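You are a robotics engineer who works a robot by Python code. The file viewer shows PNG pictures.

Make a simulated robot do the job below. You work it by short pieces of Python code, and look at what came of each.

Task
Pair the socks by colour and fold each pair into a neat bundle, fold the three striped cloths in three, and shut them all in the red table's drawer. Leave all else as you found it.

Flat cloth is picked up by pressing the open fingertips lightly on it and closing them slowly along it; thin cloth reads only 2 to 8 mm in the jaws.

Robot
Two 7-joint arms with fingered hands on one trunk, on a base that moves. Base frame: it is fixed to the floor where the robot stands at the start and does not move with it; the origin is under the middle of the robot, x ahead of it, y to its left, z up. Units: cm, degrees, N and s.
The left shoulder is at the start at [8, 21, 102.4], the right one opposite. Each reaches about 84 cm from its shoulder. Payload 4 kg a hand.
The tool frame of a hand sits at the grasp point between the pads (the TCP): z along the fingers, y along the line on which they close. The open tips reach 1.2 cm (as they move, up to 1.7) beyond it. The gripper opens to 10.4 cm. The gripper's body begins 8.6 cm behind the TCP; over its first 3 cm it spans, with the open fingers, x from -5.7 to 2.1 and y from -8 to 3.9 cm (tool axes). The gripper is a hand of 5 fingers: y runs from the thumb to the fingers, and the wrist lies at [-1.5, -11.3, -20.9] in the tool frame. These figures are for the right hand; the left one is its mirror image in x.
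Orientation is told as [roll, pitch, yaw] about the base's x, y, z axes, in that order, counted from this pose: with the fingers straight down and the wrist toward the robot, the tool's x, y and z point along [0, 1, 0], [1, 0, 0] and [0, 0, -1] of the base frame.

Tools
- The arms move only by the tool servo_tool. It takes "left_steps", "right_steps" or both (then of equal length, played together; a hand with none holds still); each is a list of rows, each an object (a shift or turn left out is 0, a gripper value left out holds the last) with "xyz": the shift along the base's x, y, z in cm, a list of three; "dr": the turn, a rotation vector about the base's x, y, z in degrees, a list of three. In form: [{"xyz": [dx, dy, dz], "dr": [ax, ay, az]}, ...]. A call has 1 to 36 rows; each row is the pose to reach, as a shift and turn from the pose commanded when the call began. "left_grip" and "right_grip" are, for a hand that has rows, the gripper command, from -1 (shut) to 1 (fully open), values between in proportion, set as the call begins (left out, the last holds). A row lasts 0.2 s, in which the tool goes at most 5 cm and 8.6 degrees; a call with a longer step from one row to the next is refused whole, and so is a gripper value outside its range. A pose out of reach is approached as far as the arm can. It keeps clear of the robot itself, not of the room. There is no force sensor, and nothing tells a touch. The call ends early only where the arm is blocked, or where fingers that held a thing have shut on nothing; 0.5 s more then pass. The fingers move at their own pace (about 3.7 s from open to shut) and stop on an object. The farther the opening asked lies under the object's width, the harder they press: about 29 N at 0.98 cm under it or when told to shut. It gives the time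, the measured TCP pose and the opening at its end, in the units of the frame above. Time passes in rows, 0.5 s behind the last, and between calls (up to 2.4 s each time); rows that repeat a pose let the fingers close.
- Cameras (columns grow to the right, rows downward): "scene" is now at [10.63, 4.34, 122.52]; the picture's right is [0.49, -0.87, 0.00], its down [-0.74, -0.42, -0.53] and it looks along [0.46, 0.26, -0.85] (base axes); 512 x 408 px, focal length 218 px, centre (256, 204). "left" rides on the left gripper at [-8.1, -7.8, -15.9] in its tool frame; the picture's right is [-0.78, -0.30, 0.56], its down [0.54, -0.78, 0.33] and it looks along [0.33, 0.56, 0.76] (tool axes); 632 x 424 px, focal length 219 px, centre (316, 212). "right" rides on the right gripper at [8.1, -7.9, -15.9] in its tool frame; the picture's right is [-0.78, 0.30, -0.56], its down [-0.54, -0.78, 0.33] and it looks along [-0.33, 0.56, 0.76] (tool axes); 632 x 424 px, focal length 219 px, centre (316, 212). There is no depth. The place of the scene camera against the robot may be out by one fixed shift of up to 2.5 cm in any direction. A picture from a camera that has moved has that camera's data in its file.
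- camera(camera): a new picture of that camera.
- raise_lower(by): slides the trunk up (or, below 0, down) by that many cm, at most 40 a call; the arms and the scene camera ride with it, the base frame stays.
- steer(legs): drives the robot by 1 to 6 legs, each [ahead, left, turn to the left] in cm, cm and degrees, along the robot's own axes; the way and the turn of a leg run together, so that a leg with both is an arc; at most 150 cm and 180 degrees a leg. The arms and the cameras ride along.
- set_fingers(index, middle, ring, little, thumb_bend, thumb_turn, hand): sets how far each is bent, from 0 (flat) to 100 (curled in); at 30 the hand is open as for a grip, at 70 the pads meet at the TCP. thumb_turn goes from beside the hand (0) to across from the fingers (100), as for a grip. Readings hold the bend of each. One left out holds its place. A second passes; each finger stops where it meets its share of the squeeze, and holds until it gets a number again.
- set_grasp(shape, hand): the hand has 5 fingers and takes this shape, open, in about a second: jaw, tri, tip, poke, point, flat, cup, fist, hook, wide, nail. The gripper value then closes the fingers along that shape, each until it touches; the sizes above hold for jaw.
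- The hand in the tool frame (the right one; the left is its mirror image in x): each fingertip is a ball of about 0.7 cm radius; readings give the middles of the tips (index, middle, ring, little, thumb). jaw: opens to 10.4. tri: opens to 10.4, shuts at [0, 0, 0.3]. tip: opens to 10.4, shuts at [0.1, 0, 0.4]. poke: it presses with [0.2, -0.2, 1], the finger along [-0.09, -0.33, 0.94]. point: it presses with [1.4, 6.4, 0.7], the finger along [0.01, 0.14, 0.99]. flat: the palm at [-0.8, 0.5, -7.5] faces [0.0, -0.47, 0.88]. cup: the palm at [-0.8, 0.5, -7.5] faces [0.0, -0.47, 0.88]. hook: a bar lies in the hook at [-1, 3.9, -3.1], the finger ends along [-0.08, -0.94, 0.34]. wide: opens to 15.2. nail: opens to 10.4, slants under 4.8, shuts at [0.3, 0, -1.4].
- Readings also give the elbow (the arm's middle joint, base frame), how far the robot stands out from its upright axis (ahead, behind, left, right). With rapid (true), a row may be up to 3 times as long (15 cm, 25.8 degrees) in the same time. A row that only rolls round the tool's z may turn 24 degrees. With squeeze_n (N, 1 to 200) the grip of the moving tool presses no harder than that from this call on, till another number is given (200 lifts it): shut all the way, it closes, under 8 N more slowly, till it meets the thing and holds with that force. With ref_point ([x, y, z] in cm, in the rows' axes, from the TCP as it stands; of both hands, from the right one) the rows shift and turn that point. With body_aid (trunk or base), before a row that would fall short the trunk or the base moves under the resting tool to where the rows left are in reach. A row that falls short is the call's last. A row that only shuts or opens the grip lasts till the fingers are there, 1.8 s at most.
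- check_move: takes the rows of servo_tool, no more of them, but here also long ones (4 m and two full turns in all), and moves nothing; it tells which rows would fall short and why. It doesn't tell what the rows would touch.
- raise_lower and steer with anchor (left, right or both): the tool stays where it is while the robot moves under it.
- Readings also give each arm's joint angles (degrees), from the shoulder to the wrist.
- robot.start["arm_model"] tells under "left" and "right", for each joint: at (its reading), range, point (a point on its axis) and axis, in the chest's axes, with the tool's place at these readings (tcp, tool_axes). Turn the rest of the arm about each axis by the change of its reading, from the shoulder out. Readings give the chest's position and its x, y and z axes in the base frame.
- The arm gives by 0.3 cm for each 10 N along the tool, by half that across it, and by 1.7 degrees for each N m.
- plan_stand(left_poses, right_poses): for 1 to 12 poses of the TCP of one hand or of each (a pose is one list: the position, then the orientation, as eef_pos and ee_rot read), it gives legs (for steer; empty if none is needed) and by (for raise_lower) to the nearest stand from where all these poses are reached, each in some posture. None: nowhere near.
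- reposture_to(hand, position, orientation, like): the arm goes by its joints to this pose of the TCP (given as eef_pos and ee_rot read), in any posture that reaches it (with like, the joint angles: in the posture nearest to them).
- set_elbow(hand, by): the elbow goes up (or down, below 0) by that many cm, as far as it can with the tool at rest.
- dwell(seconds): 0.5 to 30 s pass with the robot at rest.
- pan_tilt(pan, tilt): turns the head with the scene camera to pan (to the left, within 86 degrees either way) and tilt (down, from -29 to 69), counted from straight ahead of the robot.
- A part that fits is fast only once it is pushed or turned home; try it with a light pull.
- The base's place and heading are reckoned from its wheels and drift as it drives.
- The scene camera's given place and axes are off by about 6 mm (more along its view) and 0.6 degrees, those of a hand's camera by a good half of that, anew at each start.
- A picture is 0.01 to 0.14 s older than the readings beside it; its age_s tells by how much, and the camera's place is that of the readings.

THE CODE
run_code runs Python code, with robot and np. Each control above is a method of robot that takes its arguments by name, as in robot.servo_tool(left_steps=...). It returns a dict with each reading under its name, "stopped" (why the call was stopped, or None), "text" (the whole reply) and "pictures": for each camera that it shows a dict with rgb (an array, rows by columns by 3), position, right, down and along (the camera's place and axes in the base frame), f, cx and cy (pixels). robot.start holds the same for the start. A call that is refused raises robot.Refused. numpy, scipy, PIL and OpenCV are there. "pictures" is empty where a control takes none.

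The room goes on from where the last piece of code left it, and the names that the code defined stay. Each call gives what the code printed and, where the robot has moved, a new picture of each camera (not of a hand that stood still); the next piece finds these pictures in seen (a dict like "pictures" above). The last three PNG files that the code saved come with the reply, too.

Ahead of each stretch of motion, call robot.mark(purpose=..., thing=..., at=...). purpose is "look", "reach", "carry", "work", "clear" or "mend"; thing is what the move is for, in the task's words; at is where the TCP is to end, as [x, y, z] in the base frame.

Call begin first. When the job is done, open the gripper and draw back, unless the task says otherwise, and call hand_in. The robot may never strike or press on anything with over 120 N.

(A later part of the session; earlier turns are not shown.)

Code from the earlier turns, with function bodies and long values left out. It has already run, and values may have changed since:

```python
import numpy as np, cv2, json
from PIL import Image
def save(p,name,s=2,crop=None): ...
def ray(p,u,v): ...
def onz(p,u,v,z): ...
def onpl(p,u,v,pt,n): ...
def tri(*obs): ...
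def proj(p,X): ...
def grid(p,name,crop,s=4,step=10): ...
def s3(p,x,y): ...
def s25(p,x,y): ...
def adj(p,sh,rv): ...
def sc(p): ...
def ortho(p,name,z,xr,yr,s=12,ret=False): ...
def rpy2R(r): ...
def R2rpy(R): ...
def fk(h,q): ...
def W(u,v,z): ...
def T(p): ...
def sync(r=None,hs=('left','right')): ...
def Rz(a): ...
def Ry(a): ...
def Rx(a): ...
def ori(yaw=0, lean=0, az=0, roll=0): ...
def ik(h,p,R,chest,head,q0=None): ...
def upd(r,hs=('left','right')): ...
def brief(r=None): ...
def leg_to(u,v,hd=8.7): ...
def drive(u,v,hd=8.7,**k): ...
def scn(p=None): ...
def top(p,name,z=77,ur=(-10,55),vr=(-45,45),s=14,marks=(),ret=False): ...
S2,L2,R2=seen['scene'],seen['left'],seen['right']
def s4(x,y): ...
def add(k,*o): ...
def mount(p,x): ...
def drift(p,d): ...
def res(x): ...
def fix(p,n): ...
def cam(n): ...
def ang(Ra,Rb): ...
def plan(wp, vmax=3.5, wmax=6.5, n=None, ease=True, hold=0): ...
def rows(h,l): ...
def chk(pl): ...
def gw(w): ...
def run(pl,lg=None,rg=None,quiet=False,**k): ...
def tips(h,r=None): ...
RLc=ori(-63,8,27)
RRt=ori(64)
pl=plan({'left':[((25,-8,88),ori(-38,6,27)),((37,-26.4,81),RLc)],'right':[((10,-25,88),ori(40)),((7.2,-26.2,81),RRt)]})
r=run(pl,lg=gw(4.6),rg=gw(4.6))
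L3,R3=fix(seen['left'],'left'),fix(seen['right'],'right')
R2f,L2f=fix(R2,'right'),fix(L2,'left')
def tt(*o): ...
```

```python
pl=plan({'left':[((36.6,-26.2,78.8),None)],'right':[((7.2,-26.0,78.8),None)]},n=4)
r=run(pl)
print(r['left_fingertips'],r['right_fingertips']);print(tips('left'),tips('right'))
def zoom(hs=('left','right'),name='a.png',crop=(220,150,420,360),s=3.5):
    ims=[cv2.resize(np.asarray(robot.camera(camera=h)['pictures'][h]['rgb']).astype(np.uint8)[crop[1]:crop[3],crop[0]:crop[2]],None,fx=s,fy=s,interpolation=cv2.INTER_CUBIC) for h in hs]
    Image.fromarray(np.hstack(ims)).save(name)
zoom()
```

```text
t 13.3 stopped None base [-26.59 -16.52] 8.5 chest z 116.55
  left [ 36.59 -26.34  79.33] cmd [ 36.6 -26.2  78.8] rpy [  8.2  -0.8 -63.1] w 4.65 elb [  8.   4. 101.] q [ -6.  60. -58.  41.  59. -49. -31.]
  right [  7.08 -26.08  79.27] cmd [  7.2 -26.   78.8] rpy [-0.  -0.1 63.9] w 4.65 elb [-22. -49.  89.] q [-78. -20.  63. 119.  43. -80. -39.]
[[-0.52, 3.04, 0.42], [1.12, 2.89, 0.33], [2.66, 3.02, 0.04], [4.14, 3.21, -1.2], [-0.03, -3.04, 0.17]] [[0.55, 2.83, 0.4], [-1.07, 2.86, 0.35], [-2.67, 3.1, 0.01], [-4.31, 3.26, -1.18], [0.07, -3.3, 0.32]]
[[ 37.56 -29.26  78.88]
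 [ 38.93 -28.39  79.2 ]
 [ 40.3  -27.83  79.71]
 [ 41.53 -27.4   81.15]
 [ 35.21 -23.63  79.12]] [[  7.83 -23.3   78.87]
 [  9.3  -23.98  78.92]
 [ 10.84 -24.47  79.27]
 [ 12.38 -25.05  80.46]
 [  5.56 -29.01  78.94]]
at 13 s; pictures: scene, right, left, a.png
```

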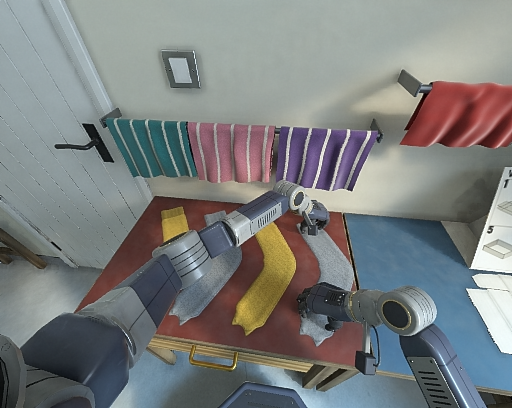

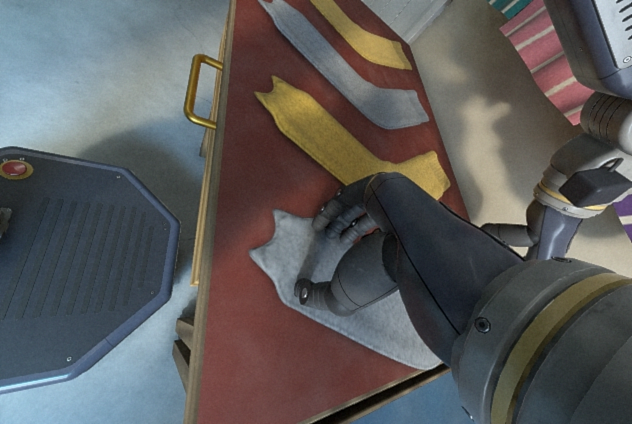

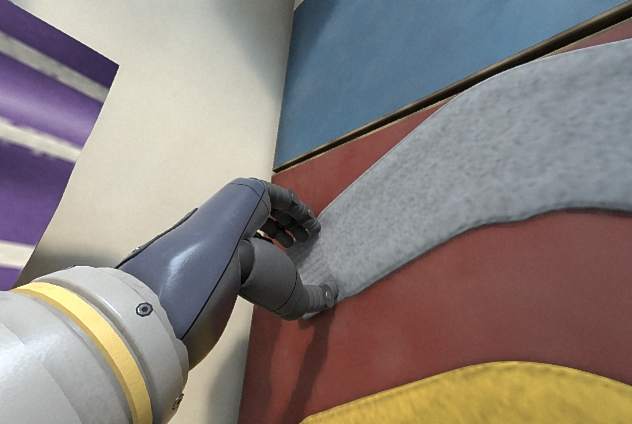

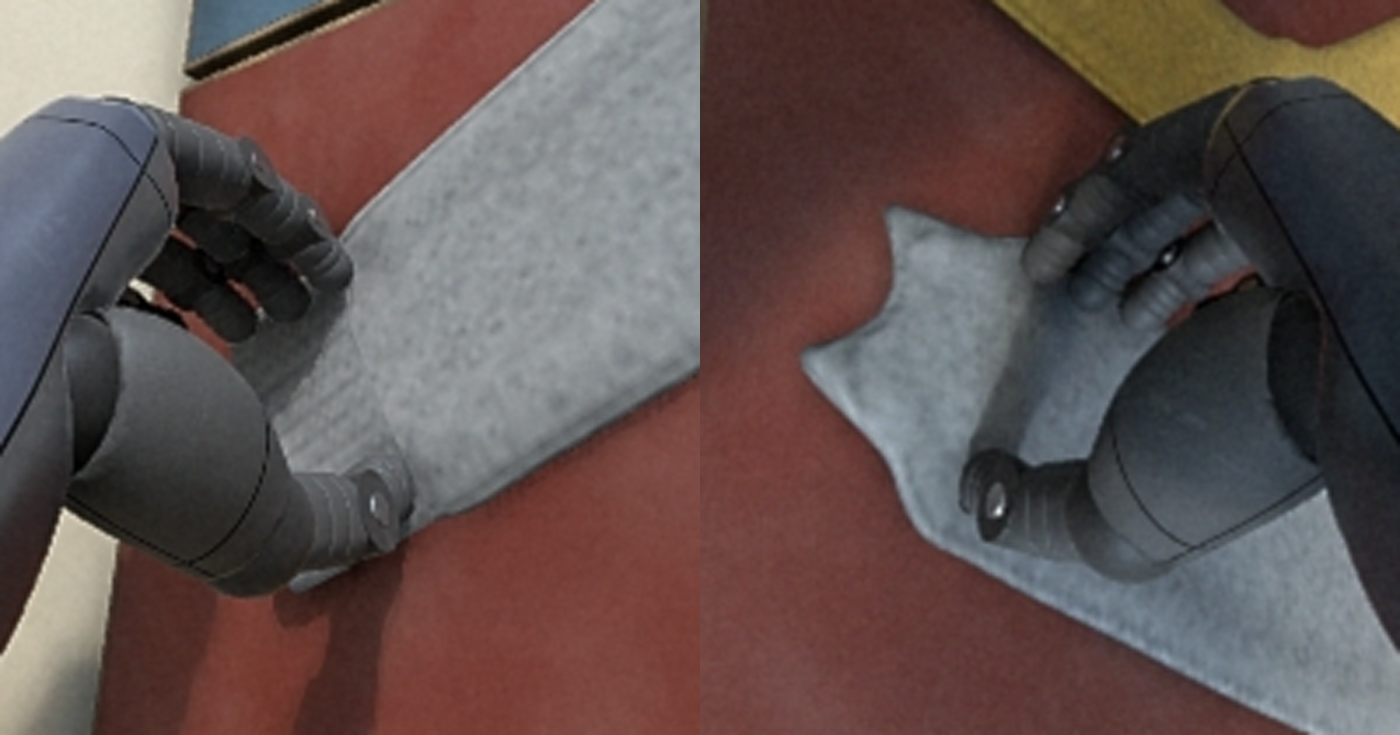

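```python
pl=plan({'left':[((36.6,-26.2,79.05),None)],'right':[((7.2,-26.0,79.0),None)]},n=1,hold=8)
r=run(pl,lg=-1,rg=-1)
print(r['left_fingertips'],r['right_fingertips']);print(tips('left'),tips('right'))
zoom()
```

```text
t 15.7 stopped None base [-26.59 -16.52] 8.5 chest z 116.52
  left [ 36.53 -26.38  79.49] cmd [ 36.6  -26.2   79.05] rpy [  8.1  -0.7 -63.1] w 0.0 elb [  8.   4. 101.] q [ -6.  61. -58.  41.  58. -49. -31.]
  right [  7.09 -25.94  79.42] cmd [  7.2 -26.   79. ] rpy [-0.  -0.2 64. ] w 0.0 elb [-22. -48.  89.] q [-79. -20.  64. 120.  42. -80. -39.]
[[-0.65, 0.45, 0.57], [1.14, 0.43, 0.52], [2.63, -0.07, 0.13], [4.17, 0.24, -1.15], [-0.01, -1.18, 0.41]] [[0.56, 0.38, 0.47], [-1.1, 0.28, 0.51], [-2.8, -0.01, 0.07], [-4.29, 0.2, -1.24], [-0.07, -1.11, 0.57]]
[[ 36.24 -27.04  78.84]
 [ 37.8  -26.22  79.14]
 [ 38.84 -25.13  79.73]
 [ 40.17 -24.78  81.22]
 [ 36.04 -25.31  79.07]] [[  6.75 -25.35  78.95]
 [  8.2  -26.17  78.91]
 [  9.6  -27.18  79.35]
 [ 11.03 -27.65  80.66]
 [  6.66 -26.97  78.85]]
at 17 s; pictures: scene, right, left, a.png
```

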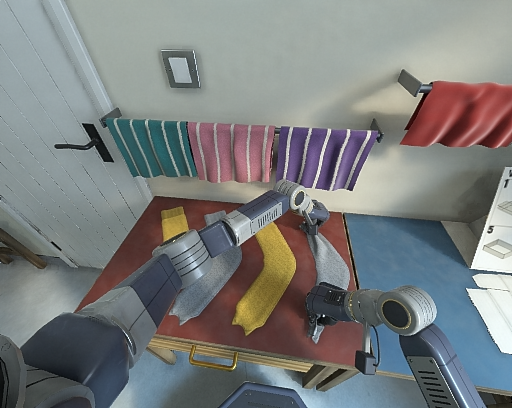

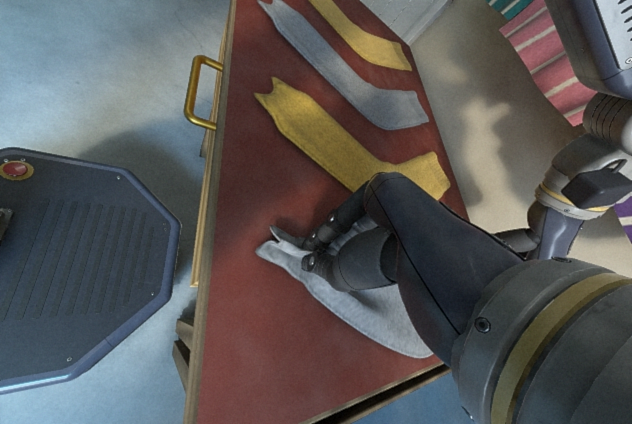

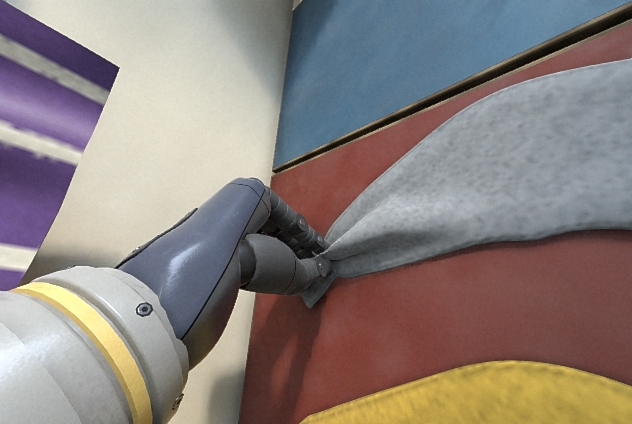

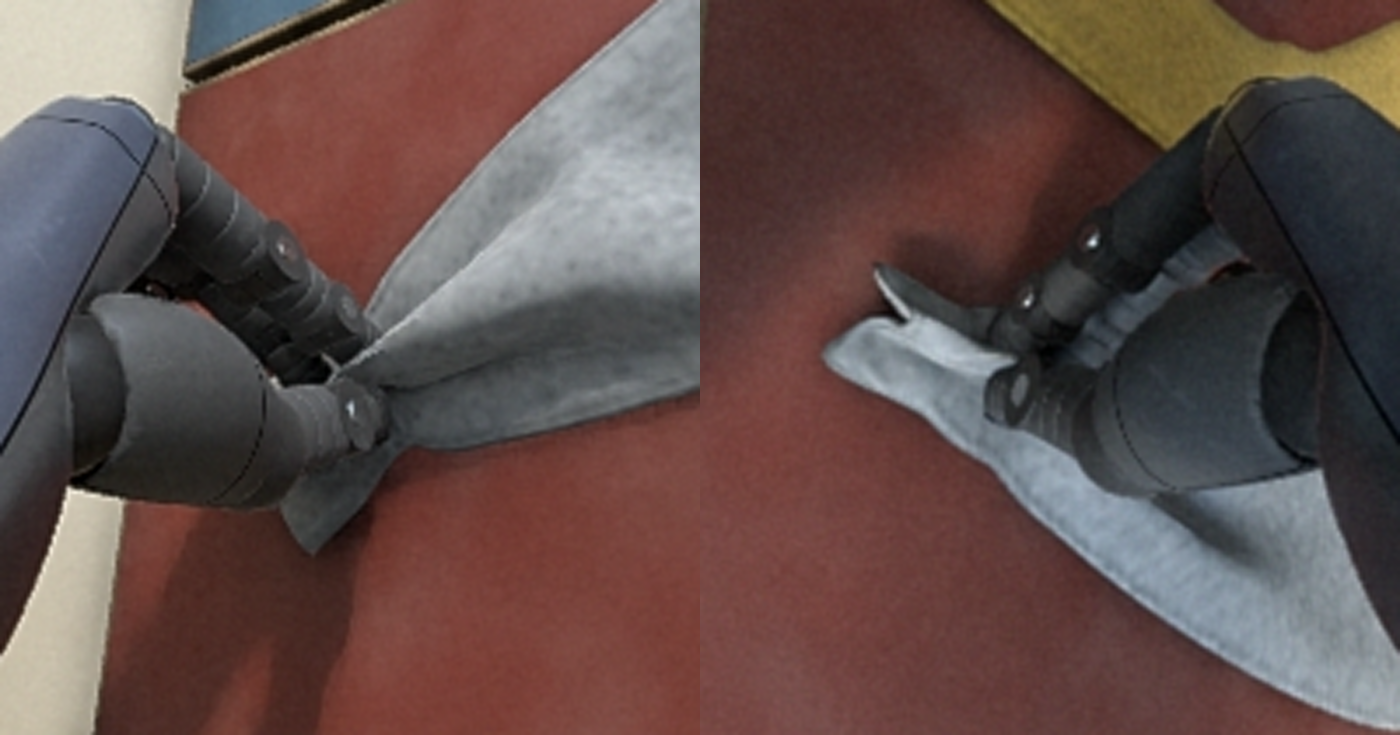

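```python
robot.mark(purpose="carry",thing="grey sock",at=list(W(36.6,8.1,80)))
def both(off,pl_=(36.6,-26.2),pr_=(7.2,-26.0),RL=None,RR=None):
    return {'left':[((pl_[0]+a,pl_[1]+b,z),RL) for a,b,z in off],'right':[((pr_[0]+a,pr_[1]+b,z),RR) for a,b,z in off]}
pl=plan(both([(-2,-2,85),(-6,-1,92),(-7,8,93.5),(-6,21,93.5)]),vmax=2.6)
chk(pl)
r=run(pl)
```

```text
every row is in reach
left fingertips at the last pose, as now bent (base frame): [[75.8, 24.0, 93.1], [77.3, 25.1, 93.3], [78.3, 26.2, 93.8], [79.5, 26.8, 95.3], [75.6, 25.5, 93.2]]
right fingertips at the last pose, as now bent (base frame): [[46.5, 20.9, 93.1], [48.3, 19.8, 93.2], [49.6, 19.4, 93.4], [51.2, 19.2, 94.7], [46.7, 19.5, 93.1]]
t 24.5 stopped None base [-26.59 -16.52] 8.5 chest z 116.35
  left [30.48 -5.31 93.56] cmd [30.6 -5.2 93.5] rpy [  8.1  -0.3 -63.1] w 0.0 elb [  2.  20. 100.] q [ 33.  60. -56.  84.  65. -80. -32.]
  right [ 1.17 -5.14 93.54] cmd [ 1.2 -5.  93.5] rpy [ 0.1  0.1 64. ] w 0.0 elb [  3. -38.  95.] q [ -3.  47. -64. 120.  35. -96.  29.]
at 25 s; pictures: scene, right, left
```

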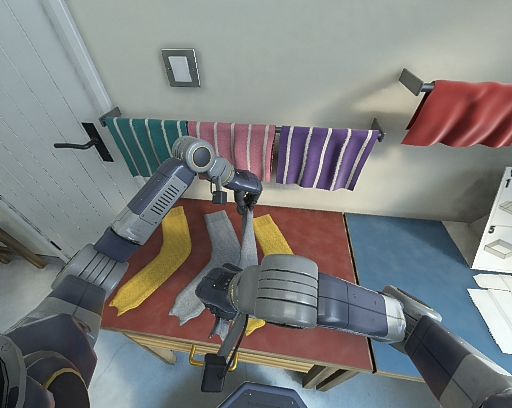

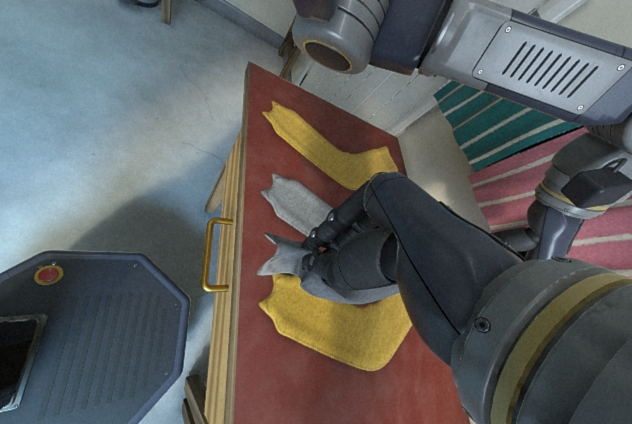

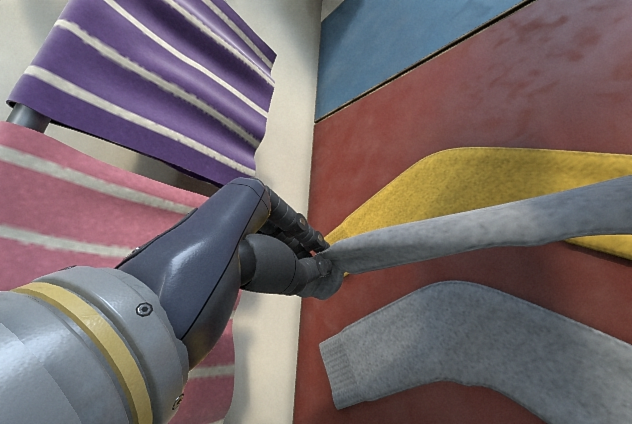

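```python
S4,L4,R4=[fix(seen[k],k) for k in('scene','left','right')]
grid(S4,'a.png',(170,170,330,350),6);save(L4,'b.png',2.2);grid(R4,'c.png',(230,150,450,390),5)
```

```text
at 25 s; pictures: a.png, b.png, c.png
```

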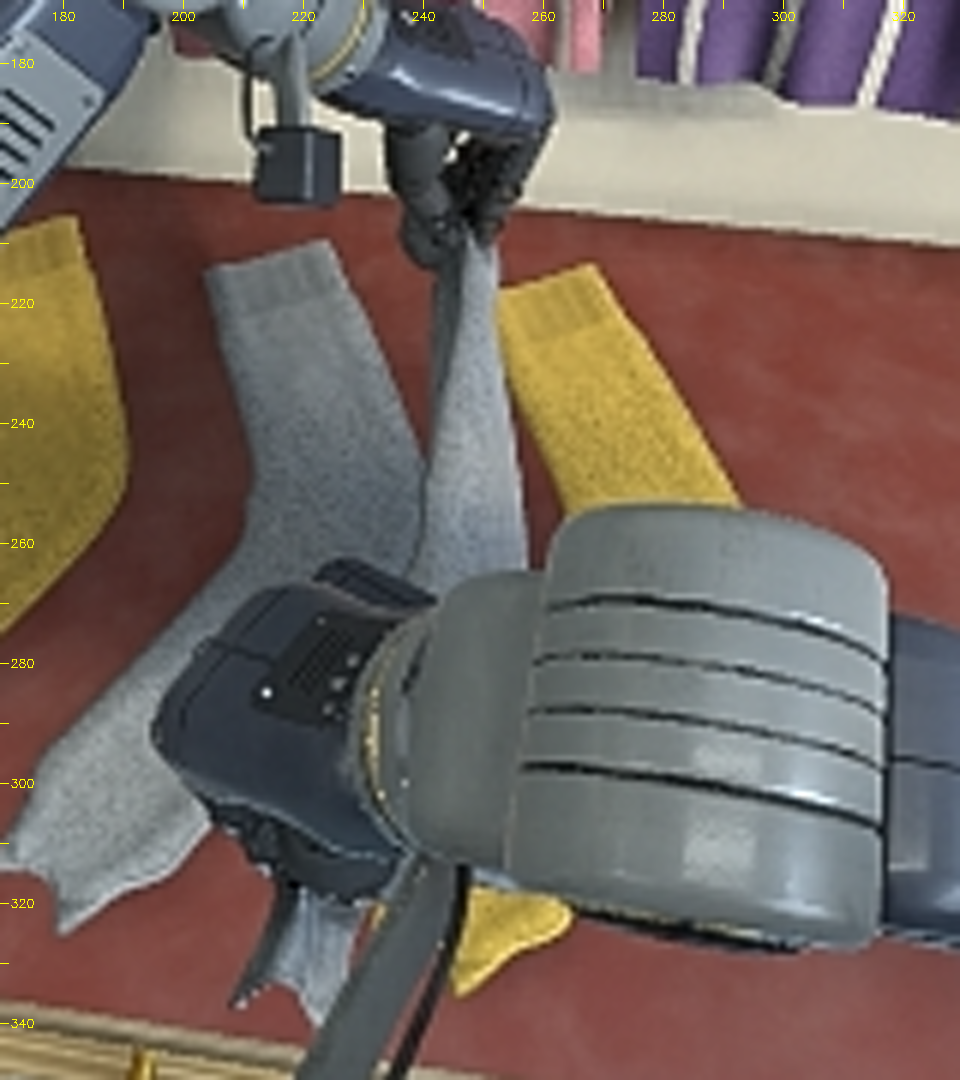

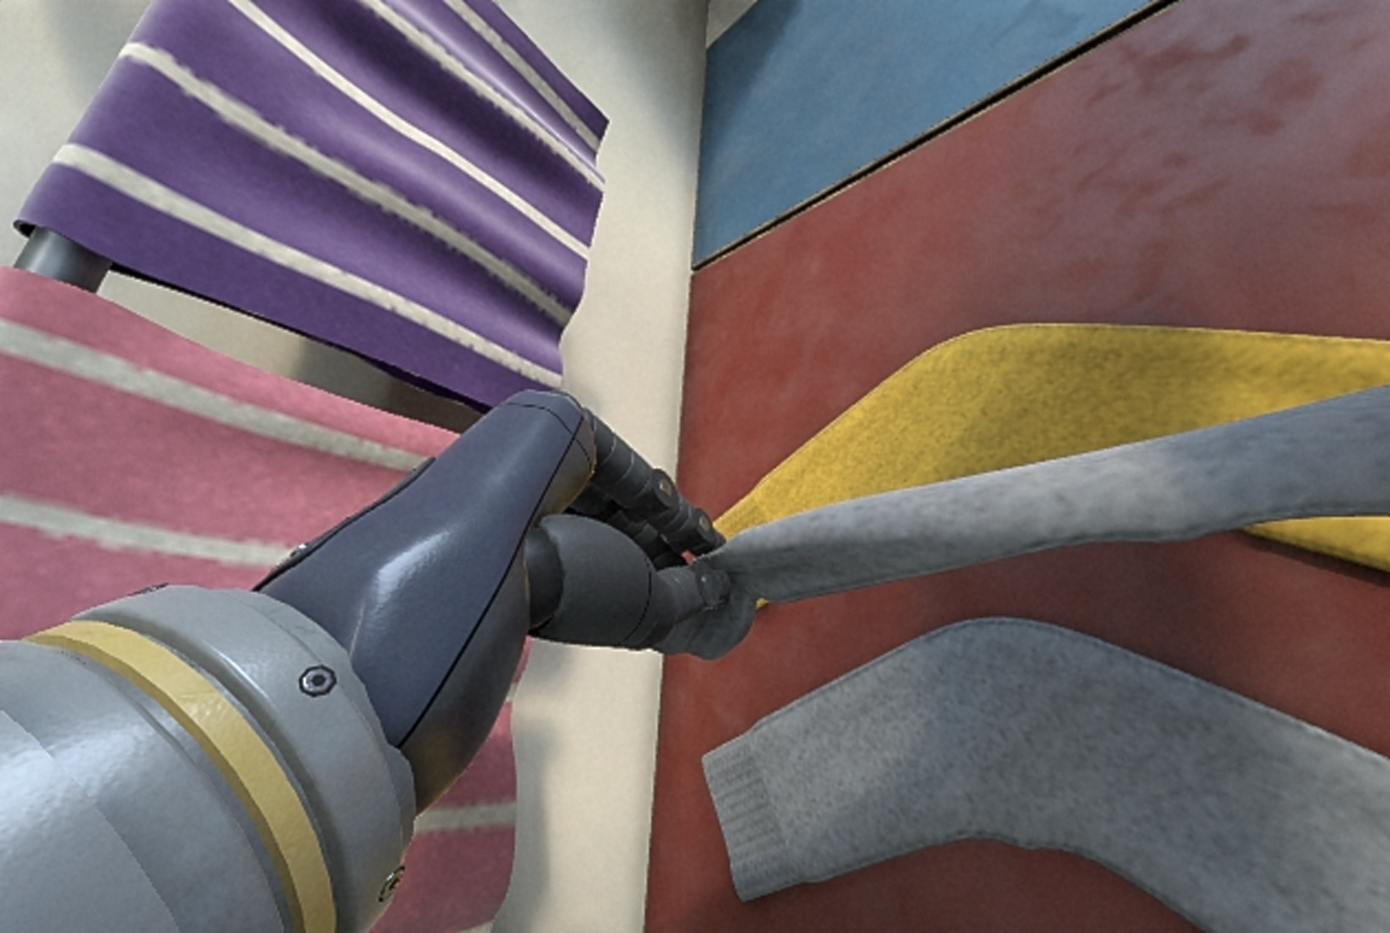

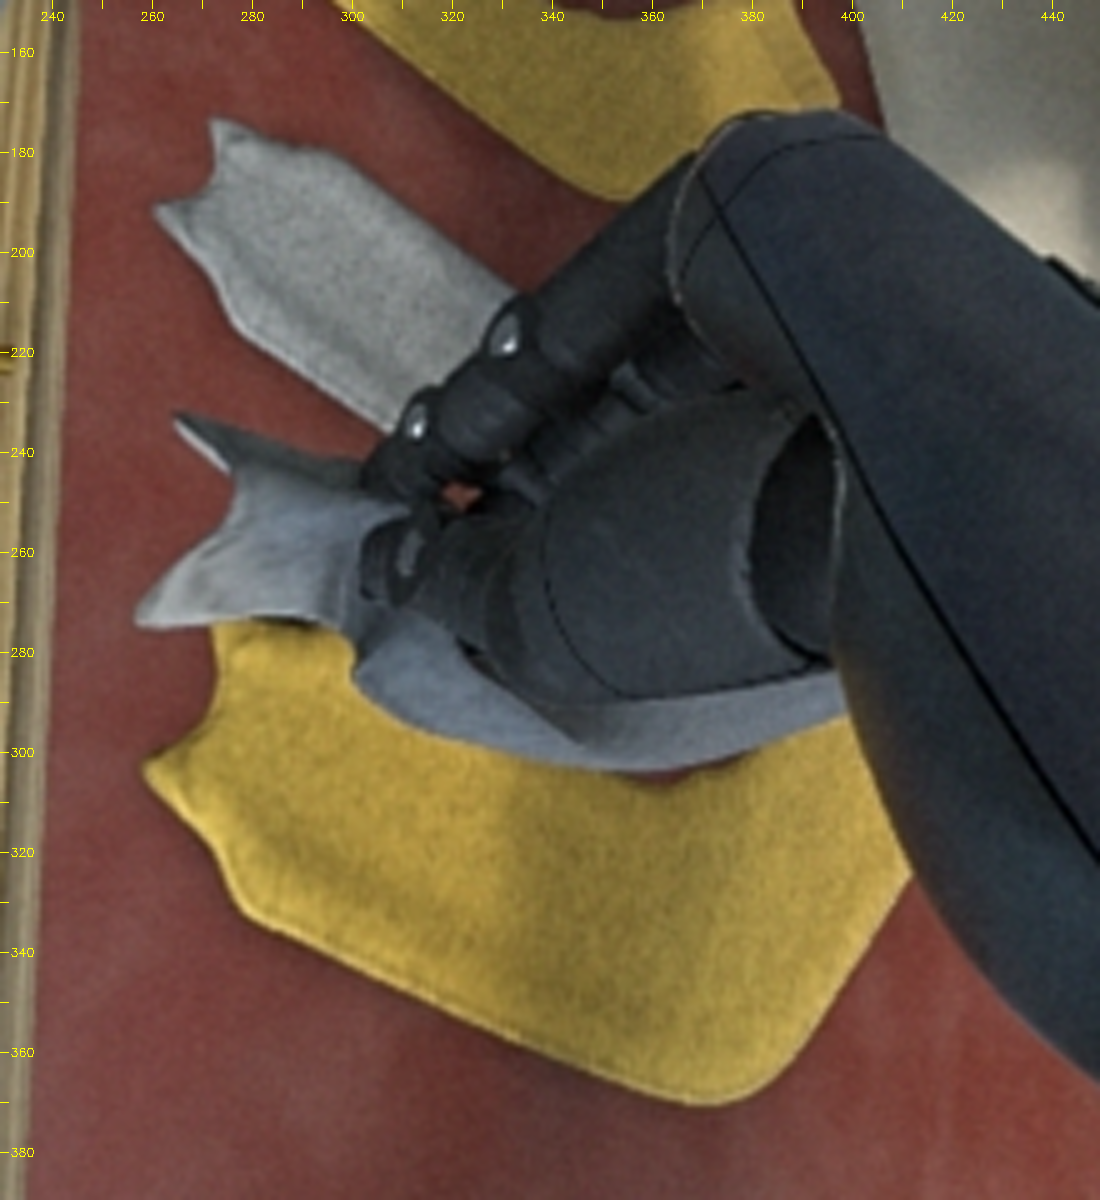

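```python
off=[(-2,26.0,91),(-0.7,30.4,87.5),(0,33.3,83.3),(0,34.3,80.3)]
wp=both(off)
wp['left']=[(p,R) for (p,_),R in zip(wp['left'],[ori(-63,20,27),ori(-63,20,27),ori(-63,14,27),RLc])]
pl=plan(wp,vmax=2.0,wmax=5)
chk(pl)
r=run(pl)
```

```text
every row is in reach
left fingertips at the last pose, as now bent (base frame): [[79.8, 37.9, 79.9], [81.1, 39.4, 80.1], [82.2, 40.2, 80.6], [83.4, 40.8, 82.1], [79.4, 39.4, 80.0]]
right fingertips at the last pose, as now bent (base frame): [[50.4, 35.0, 79.9], [52.2, 33.9, 80.0], [53.5, 33.5, 80.2], [55.2, 33.3, 81.5], [50.6, 33.5, 79.9]]
t 27.8 stopped None base [-26.59 -16.52] 8.5 chest z 116.49
  left [36.49  8.01 80.35] cmd [36.6  8.1 80.3] rpy [  8.   -0.2 -63. ] w 0.0 elb [-0. 20. 98.] q [ 38.  56. -54.  53.  72. -69. -68.]
  right [ 7.11  8.22 80.28] cmd [ 7.2  8.3 80.3] rpy [ 0.1  0.2 64.1] w 0.0 elb [  3. -32.  95.] q [-20.  47. -67.  79.  28. -65.  24.]
at 28 s; pictures: scene, right, left
```

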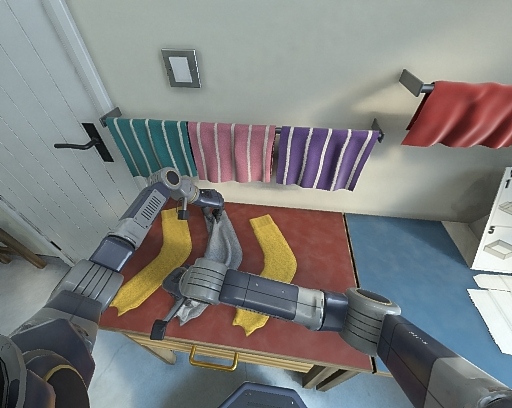

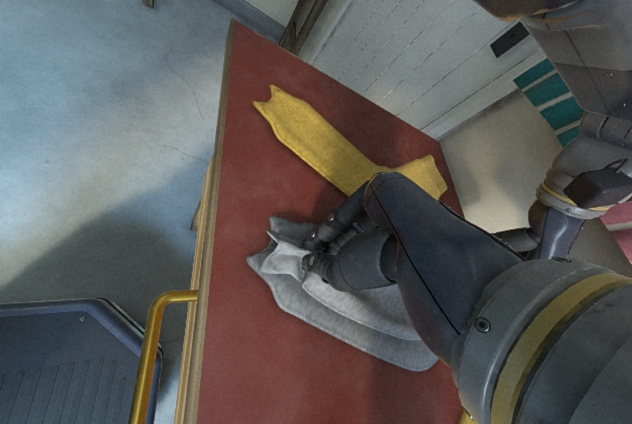

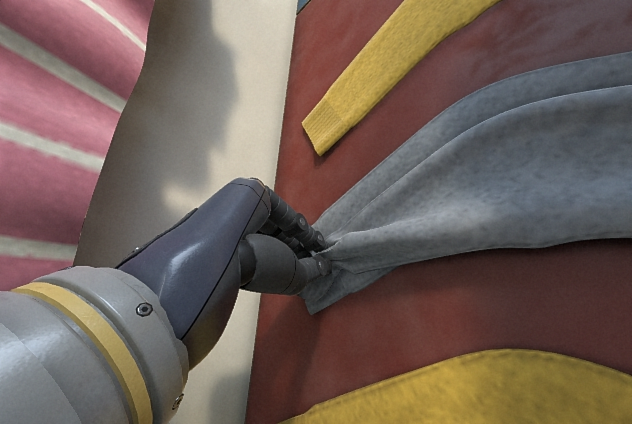

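```python
robot.mark(purpose="clear",thing="grey sock",at=list(W(33,8,86)))
pl=plan(both([(0,33.9,79.8)]),n=1,hold=7)
r=run(pl,lg=gw(5.4),rg=gw(5.4))
print(tips('left'),tips('right'))
zoom()
```

```text
t 29.7 stopped None base [-26.59 -16.52] 8.5 chest z 116.49
  left [36.47  7.61 79.84] cmd [36.6  7.7 79.8] rpy [  8.   -0.2 -62.9] w 5.41 elb [-0. 20. 98.] q [ 37.  55. -54.  53.  72. -68. -68.]
  right [ 7.1   7.77 79.8 ] cmd [ 7.2  7.9 79.8] rpy [ 0.1  0.1 64. ] w 5.35 elb [  2. -33.  95.] q [-19.  46. -67.  80.  27. -64.  24.]
[[37.5   4.36 79.38]
 [39.06  5.03 79.65]
 [40.35  5.83 80.23]
 [41.78  6.21 81.68]
 [34.99 10.76 79.52]] [[ 8.06 11.04 79.36]
 [ 9.53 10.36 79.44]
 [11.    9.58 79.82]
 [12.45  9.22 81.02]
 [ 5.59  4.68 79.52]]
at 30 s; pictures: scene, right, left, a.png
```

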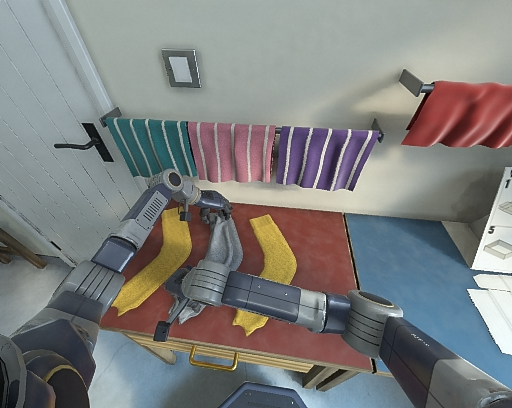

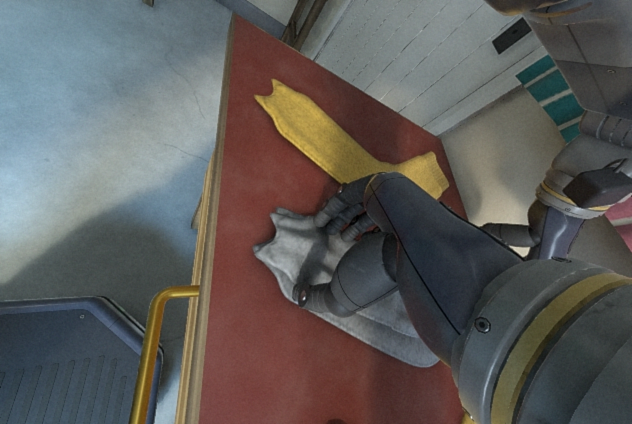

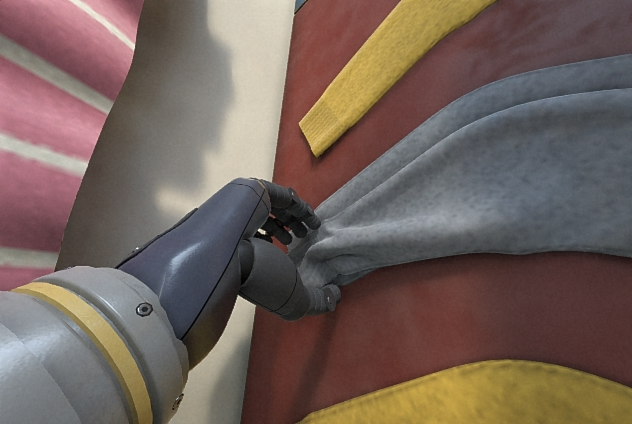

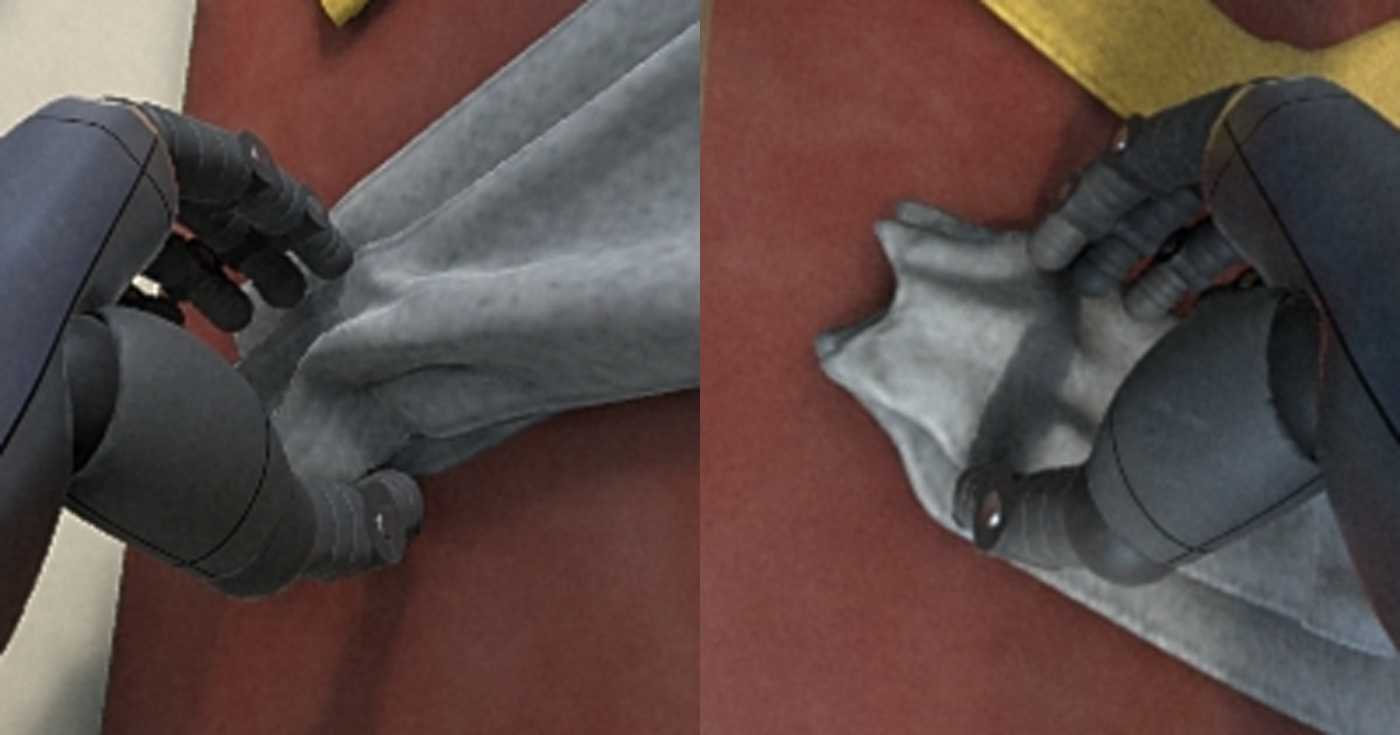

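```python
robot.mark(purpose="reach",thing="yellow sock",at=list(W(36.6,-9.05,79.1)))
pl=plan(both([(-0.8,33.4,83),(-1.5,25,84),(-0.5,18,82.5),(0,17.15,80.5)]),vmax=3)
run(pl,quiet=True)
pl=plan(both([(0,17.15,79.1)]),n=3)
r=run(pl,lg=gw(3.8),rg=gw(3.8))
print(tips('left'),tips('right'))
```

```text
t 33.4 stopped None base [-26.59 -16.52] 8.5 chest z 116.46
  left [36.51 -9.27 79.26] cmd [36.6  -9.05 79.1 ] rpy [  8.   -0.3 -62.9] w 2.77 elb [ 3. 14. 98.] q [ 20.  53. -58.  58.  62. -59. -46.]
  right [ 7.09 -9.05 79.23] cmd [ 7.2  -8.85 79.1 ] rpy [ 0.1  0.1 64. ] w 3.2 elb [ -7. -46.  90.] q [ 29.  26. -86. 108.  26. -70.   2.]
[[ 36.76 -10.85  79.  ]
 [ 38.44 -10.55  79.07]
 [ 39.79  -9.79  79.67]
 [ 41.05  -9.32  81.05]
 [ 35.97  -8.65  79.31]] [[  7.47  -7.13  78.93]
 [  8.98  -7.59  78.87]
 [ 10.41  -8.42  79.19]
 [ 11.96  -8.93  80.43]
 [  6.38 -10.27  79.29]]
at 34 s; pictures: scene, right, left
```

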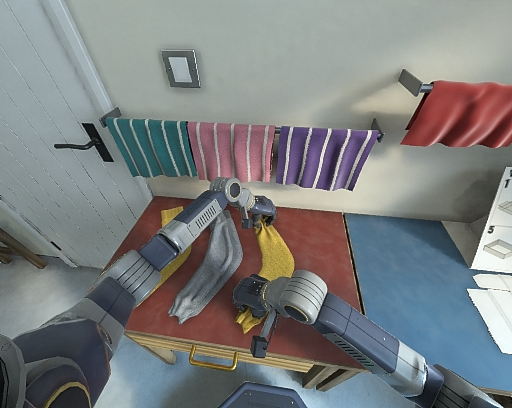

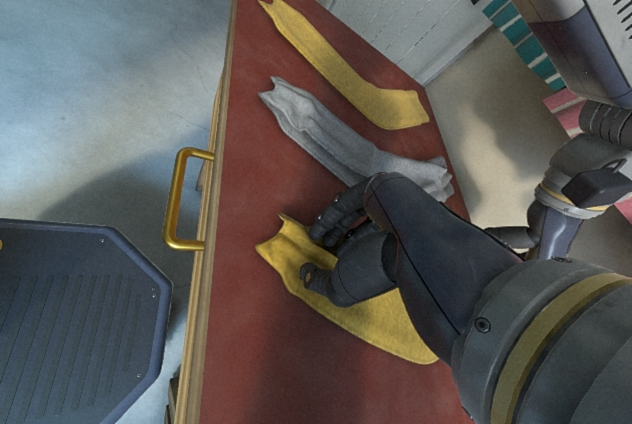

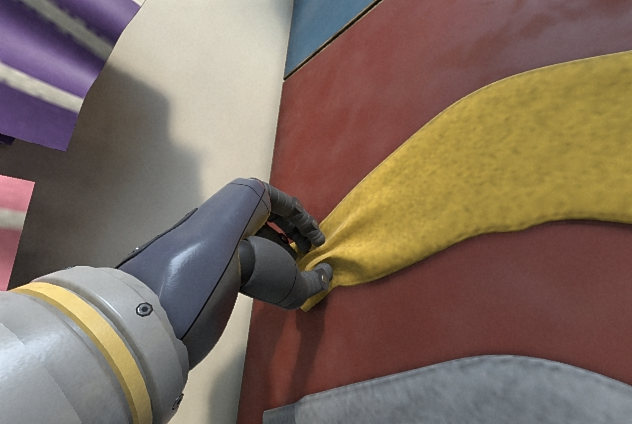

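```python
pl=plan(both([(0,17.15,79.1)]),n=1,hold=5)
r=run(pl,lg=-1,rg=-1)
zoom()
robot.mark(purpose="carry",thing="yellow sock",at=list(W(36.6,25.3,80)))
pl=plan(both([(-2,15.2,85),(-6,16,92),(-6.5,22,93.5)]),vmax=2.8)
r=run(pl)
```

```text
t 37.4 stopped None base [-26.59 -16.52] 8.5 chest z 116.46
  left [36.52 -9.24 79.41] cmd [36.6  -9.05 79.1 ] rpy [  8.1  -0.3 -62.9] w 0.26 elb [ 3. 14. 98.] q [ 20.  53. -58.  58.  62. -59. -46.]
  right [ 7.05 -9.05 79.26] cmd [ 7.2  -8.85 79.1 ] rpy [ 0.1  0.  64. ] w 0.4 elb [ -7. -46.  90.] q [ 29.  26. -86. 108.  26. -70.   2.]
t 40.7 stopped None base [-26.59 -16.52] 8.5 chest z 116.37
  left [30.01 -4.28 93.54] cmd [30.1 -4.2 93.5] rpy [  8.   -0.3 -63. ] w 0.0 elb [  1.  20. 100.] q [ 35.  60. -56.  85.  66. -80. -32.]
  right [ 0.55 -4.13 93.58] cmd [ 0.7 -4.  93.5] rpy [ 0.1  0.2 64. ] w 0.1 elb [  4. -37.  96.] q [ -6.  48. -64. 119.  34. -97.  30.]
at 41 s; pictures: scene, right, left, a.png
```

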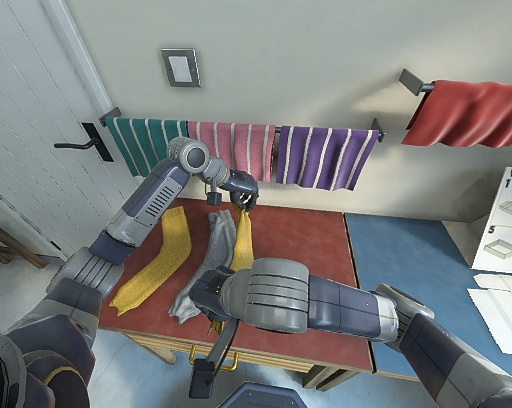

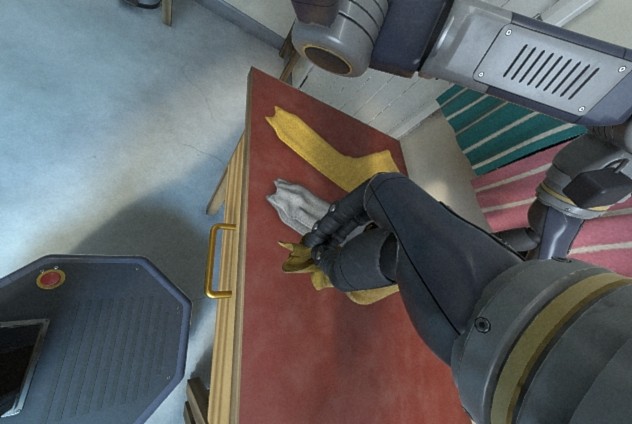

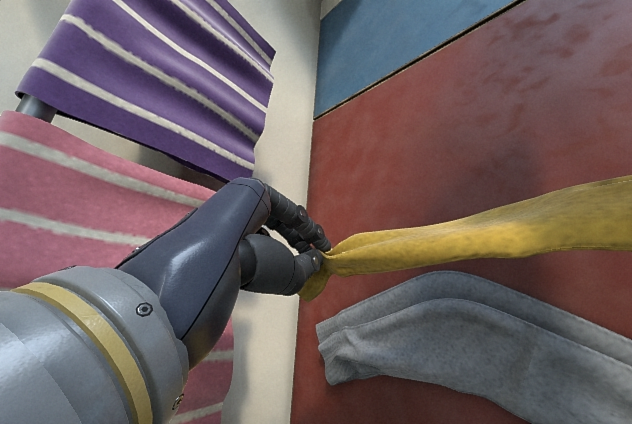

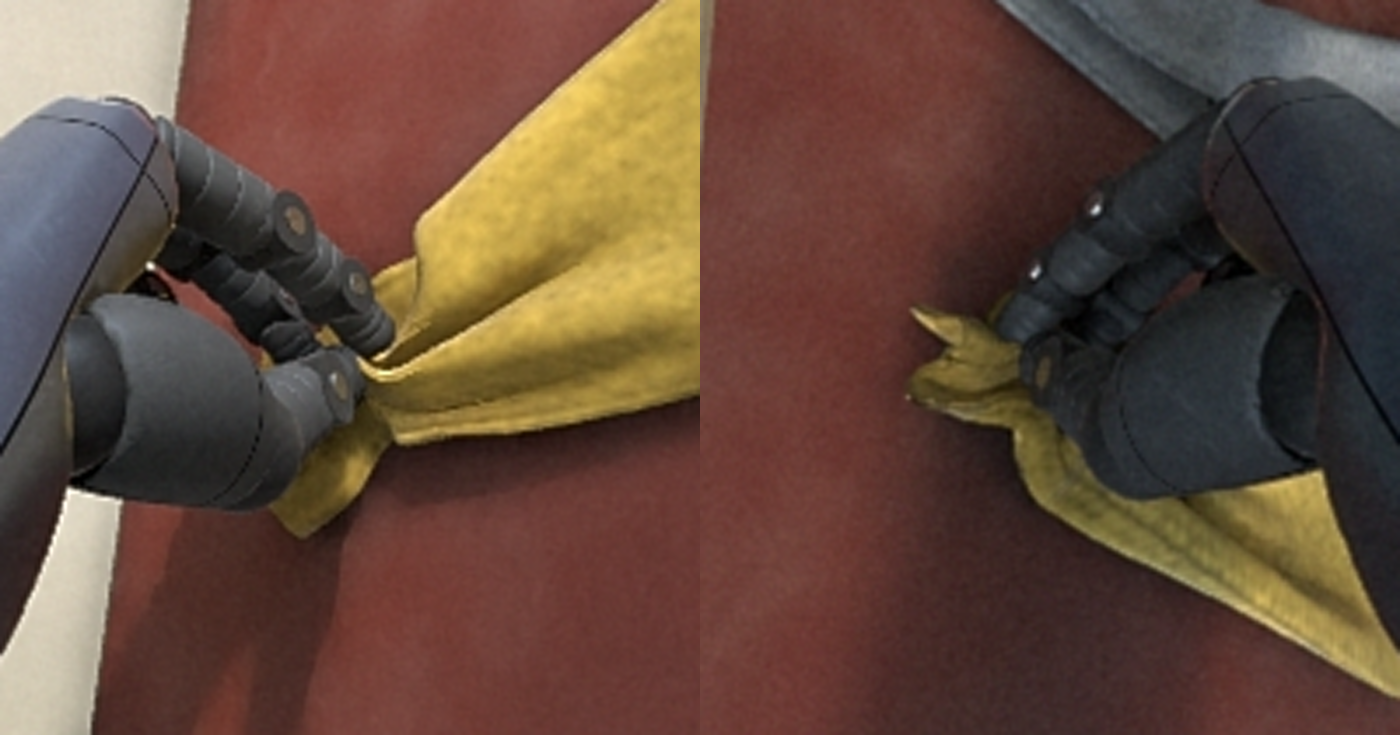

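```python
r=drive(-26.5,2.0);brief()
top(cam('right'),'a.png',78,vr=(-10,45),s=16);top(cam('left'),'b.png',78,vr=(-10,45),s=16)
```

```text
t 43.7 stopped None base [-25.97   1.92] 9.0 chest z 116.37
  left [29.94 14.53 93.56] cmd [29.94 14.53 93.56] rpy [  8.   -0.3 -62.9] w 0.0 elb [  1.  39. 100.] q [ 35.  60. -56.  86.  66. -80. -32.]
  right [ 0.52 14.67 93.51] cmd [ 0.52 14.67 93.51] rpy [ 0.1  0.2 64.1] w 0.1 elb [  4. -19.  96.] q [ -6.  48. -64. 119.  34. -97.  30.]
at 45 s; pictures: scene, right, left, a.png, b.png
```

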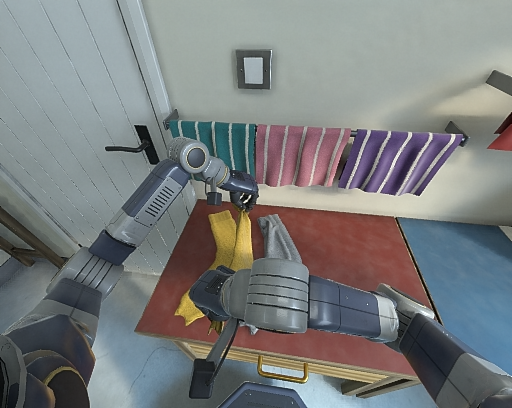

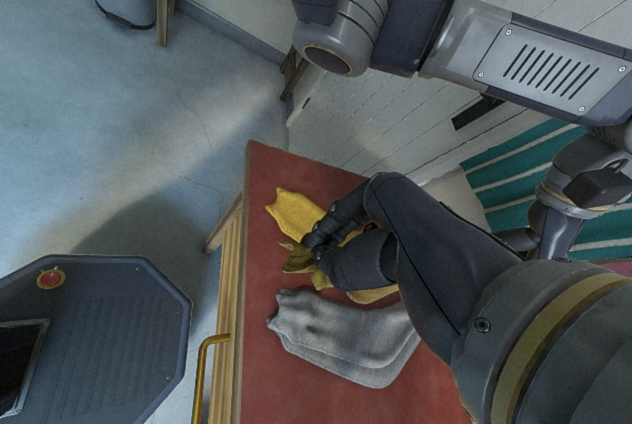

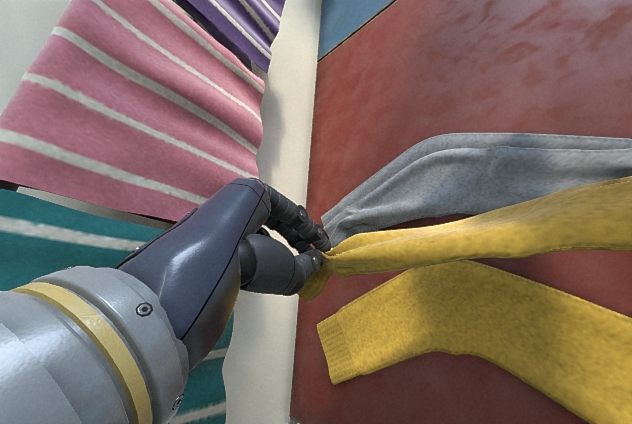

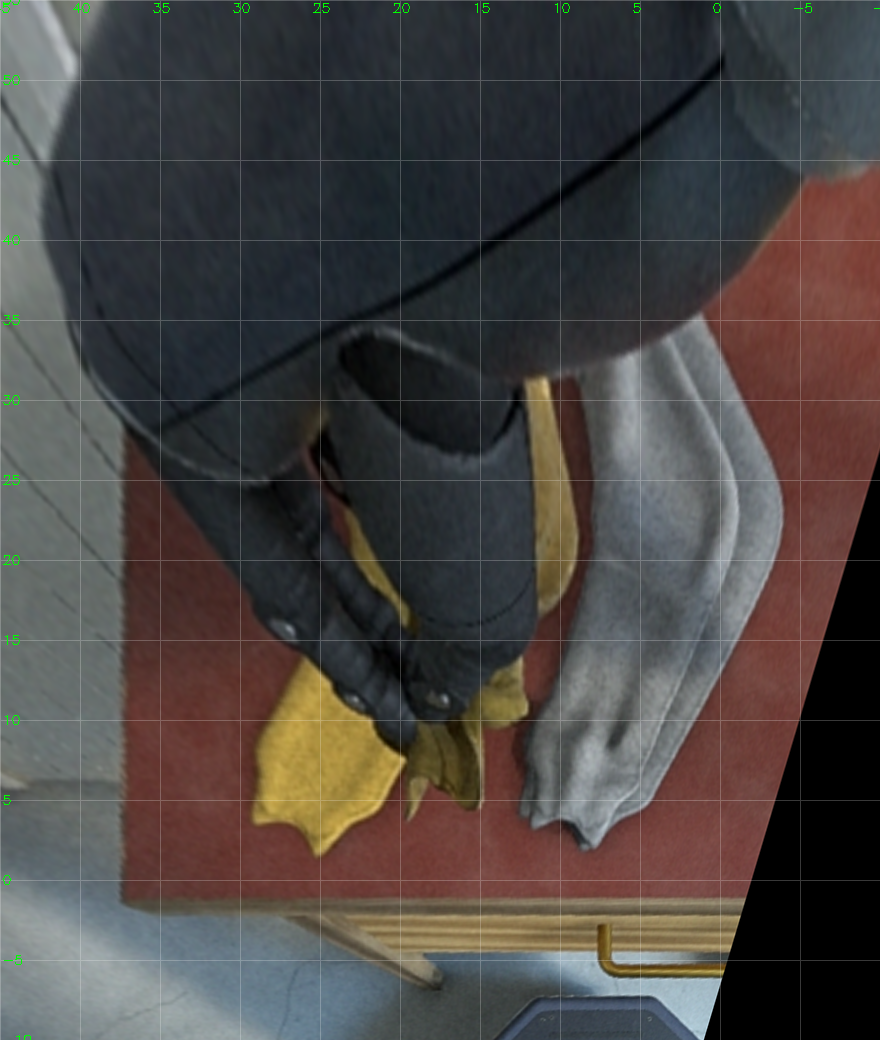

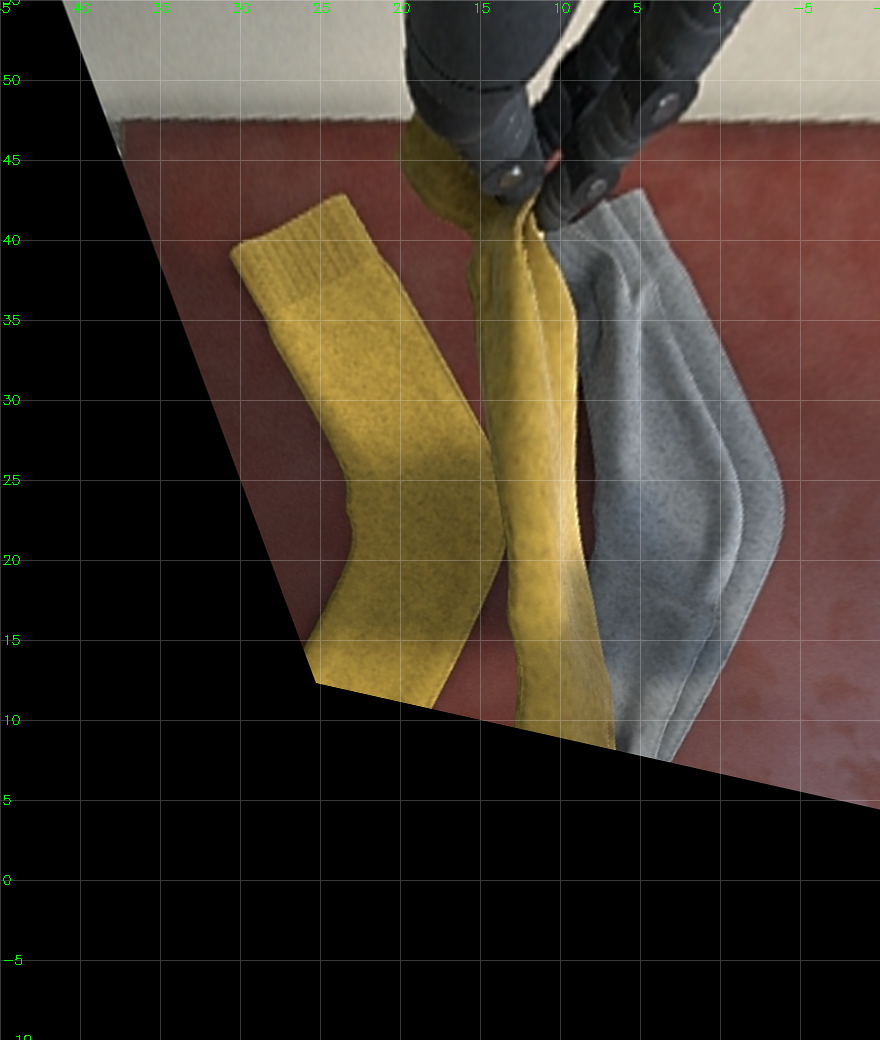

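```python
off=[(-2,41.3,89.8),(-0.7,45.3,86.2),(0,49,82.6),(0,50.8,79.9)]
wp=both(off,RR=RRt)
wp['left']=[(p,R) for (p,_),R in zip(wp['left'],[ori(-63,20,27),ori(-63,19,27),ori(-63,13,27),RLc])]
pl=plan(wp,vmax=2.0,wmax=5)
r=run(pl,quiet=True)
robot.mark(purpose="clear",thing="yellow sock",at=list(W(36.6,24.6,79.6)))
pl=plan(both([(0,50.8,79.5)]),n=1,hold=8)
r=run(pl,lg=gw(6),rg=gw(6))
print(tips('left'),tips('right'))
zoom()
```

```text
t 50.1 stopped None base [-25.97   1.92] 8.9 chest z 116.38
  left [36.6  24.51 79.57] cmd [36.6 24.6 79.5] rpy [  8.1  -0.1 -63. ] w 5.91 elb [ 0. 38. 98.] q [ 36.  55. -55.  54.  71. -67. -66.]
  right [ 7.19 24.71 79.56] cmd [ 7.2 24.8 79.5] rpy [ 0.1  0.1 64. ] w 6.01 elb [  2. -16.  94.] q [-16.  43. -67.  83.  26. -65.  22.]
[[37.75 21.09 79.06]
 [39.36 21.71 79.29]
 [40.84 22.35 79.96]
 [41.98 22.91 81.38]
 [34.87 27.9  79.22]] [[ 8.2  28.23 79.15]
 [ 9.84 27.53 79.14]
 [11.26 26.95 79.55]
 [12.83 26.4  80.79]
 [ 5.55 21.37 79.29]]
at 50 s; pictures: scene, right, left, a.png
```

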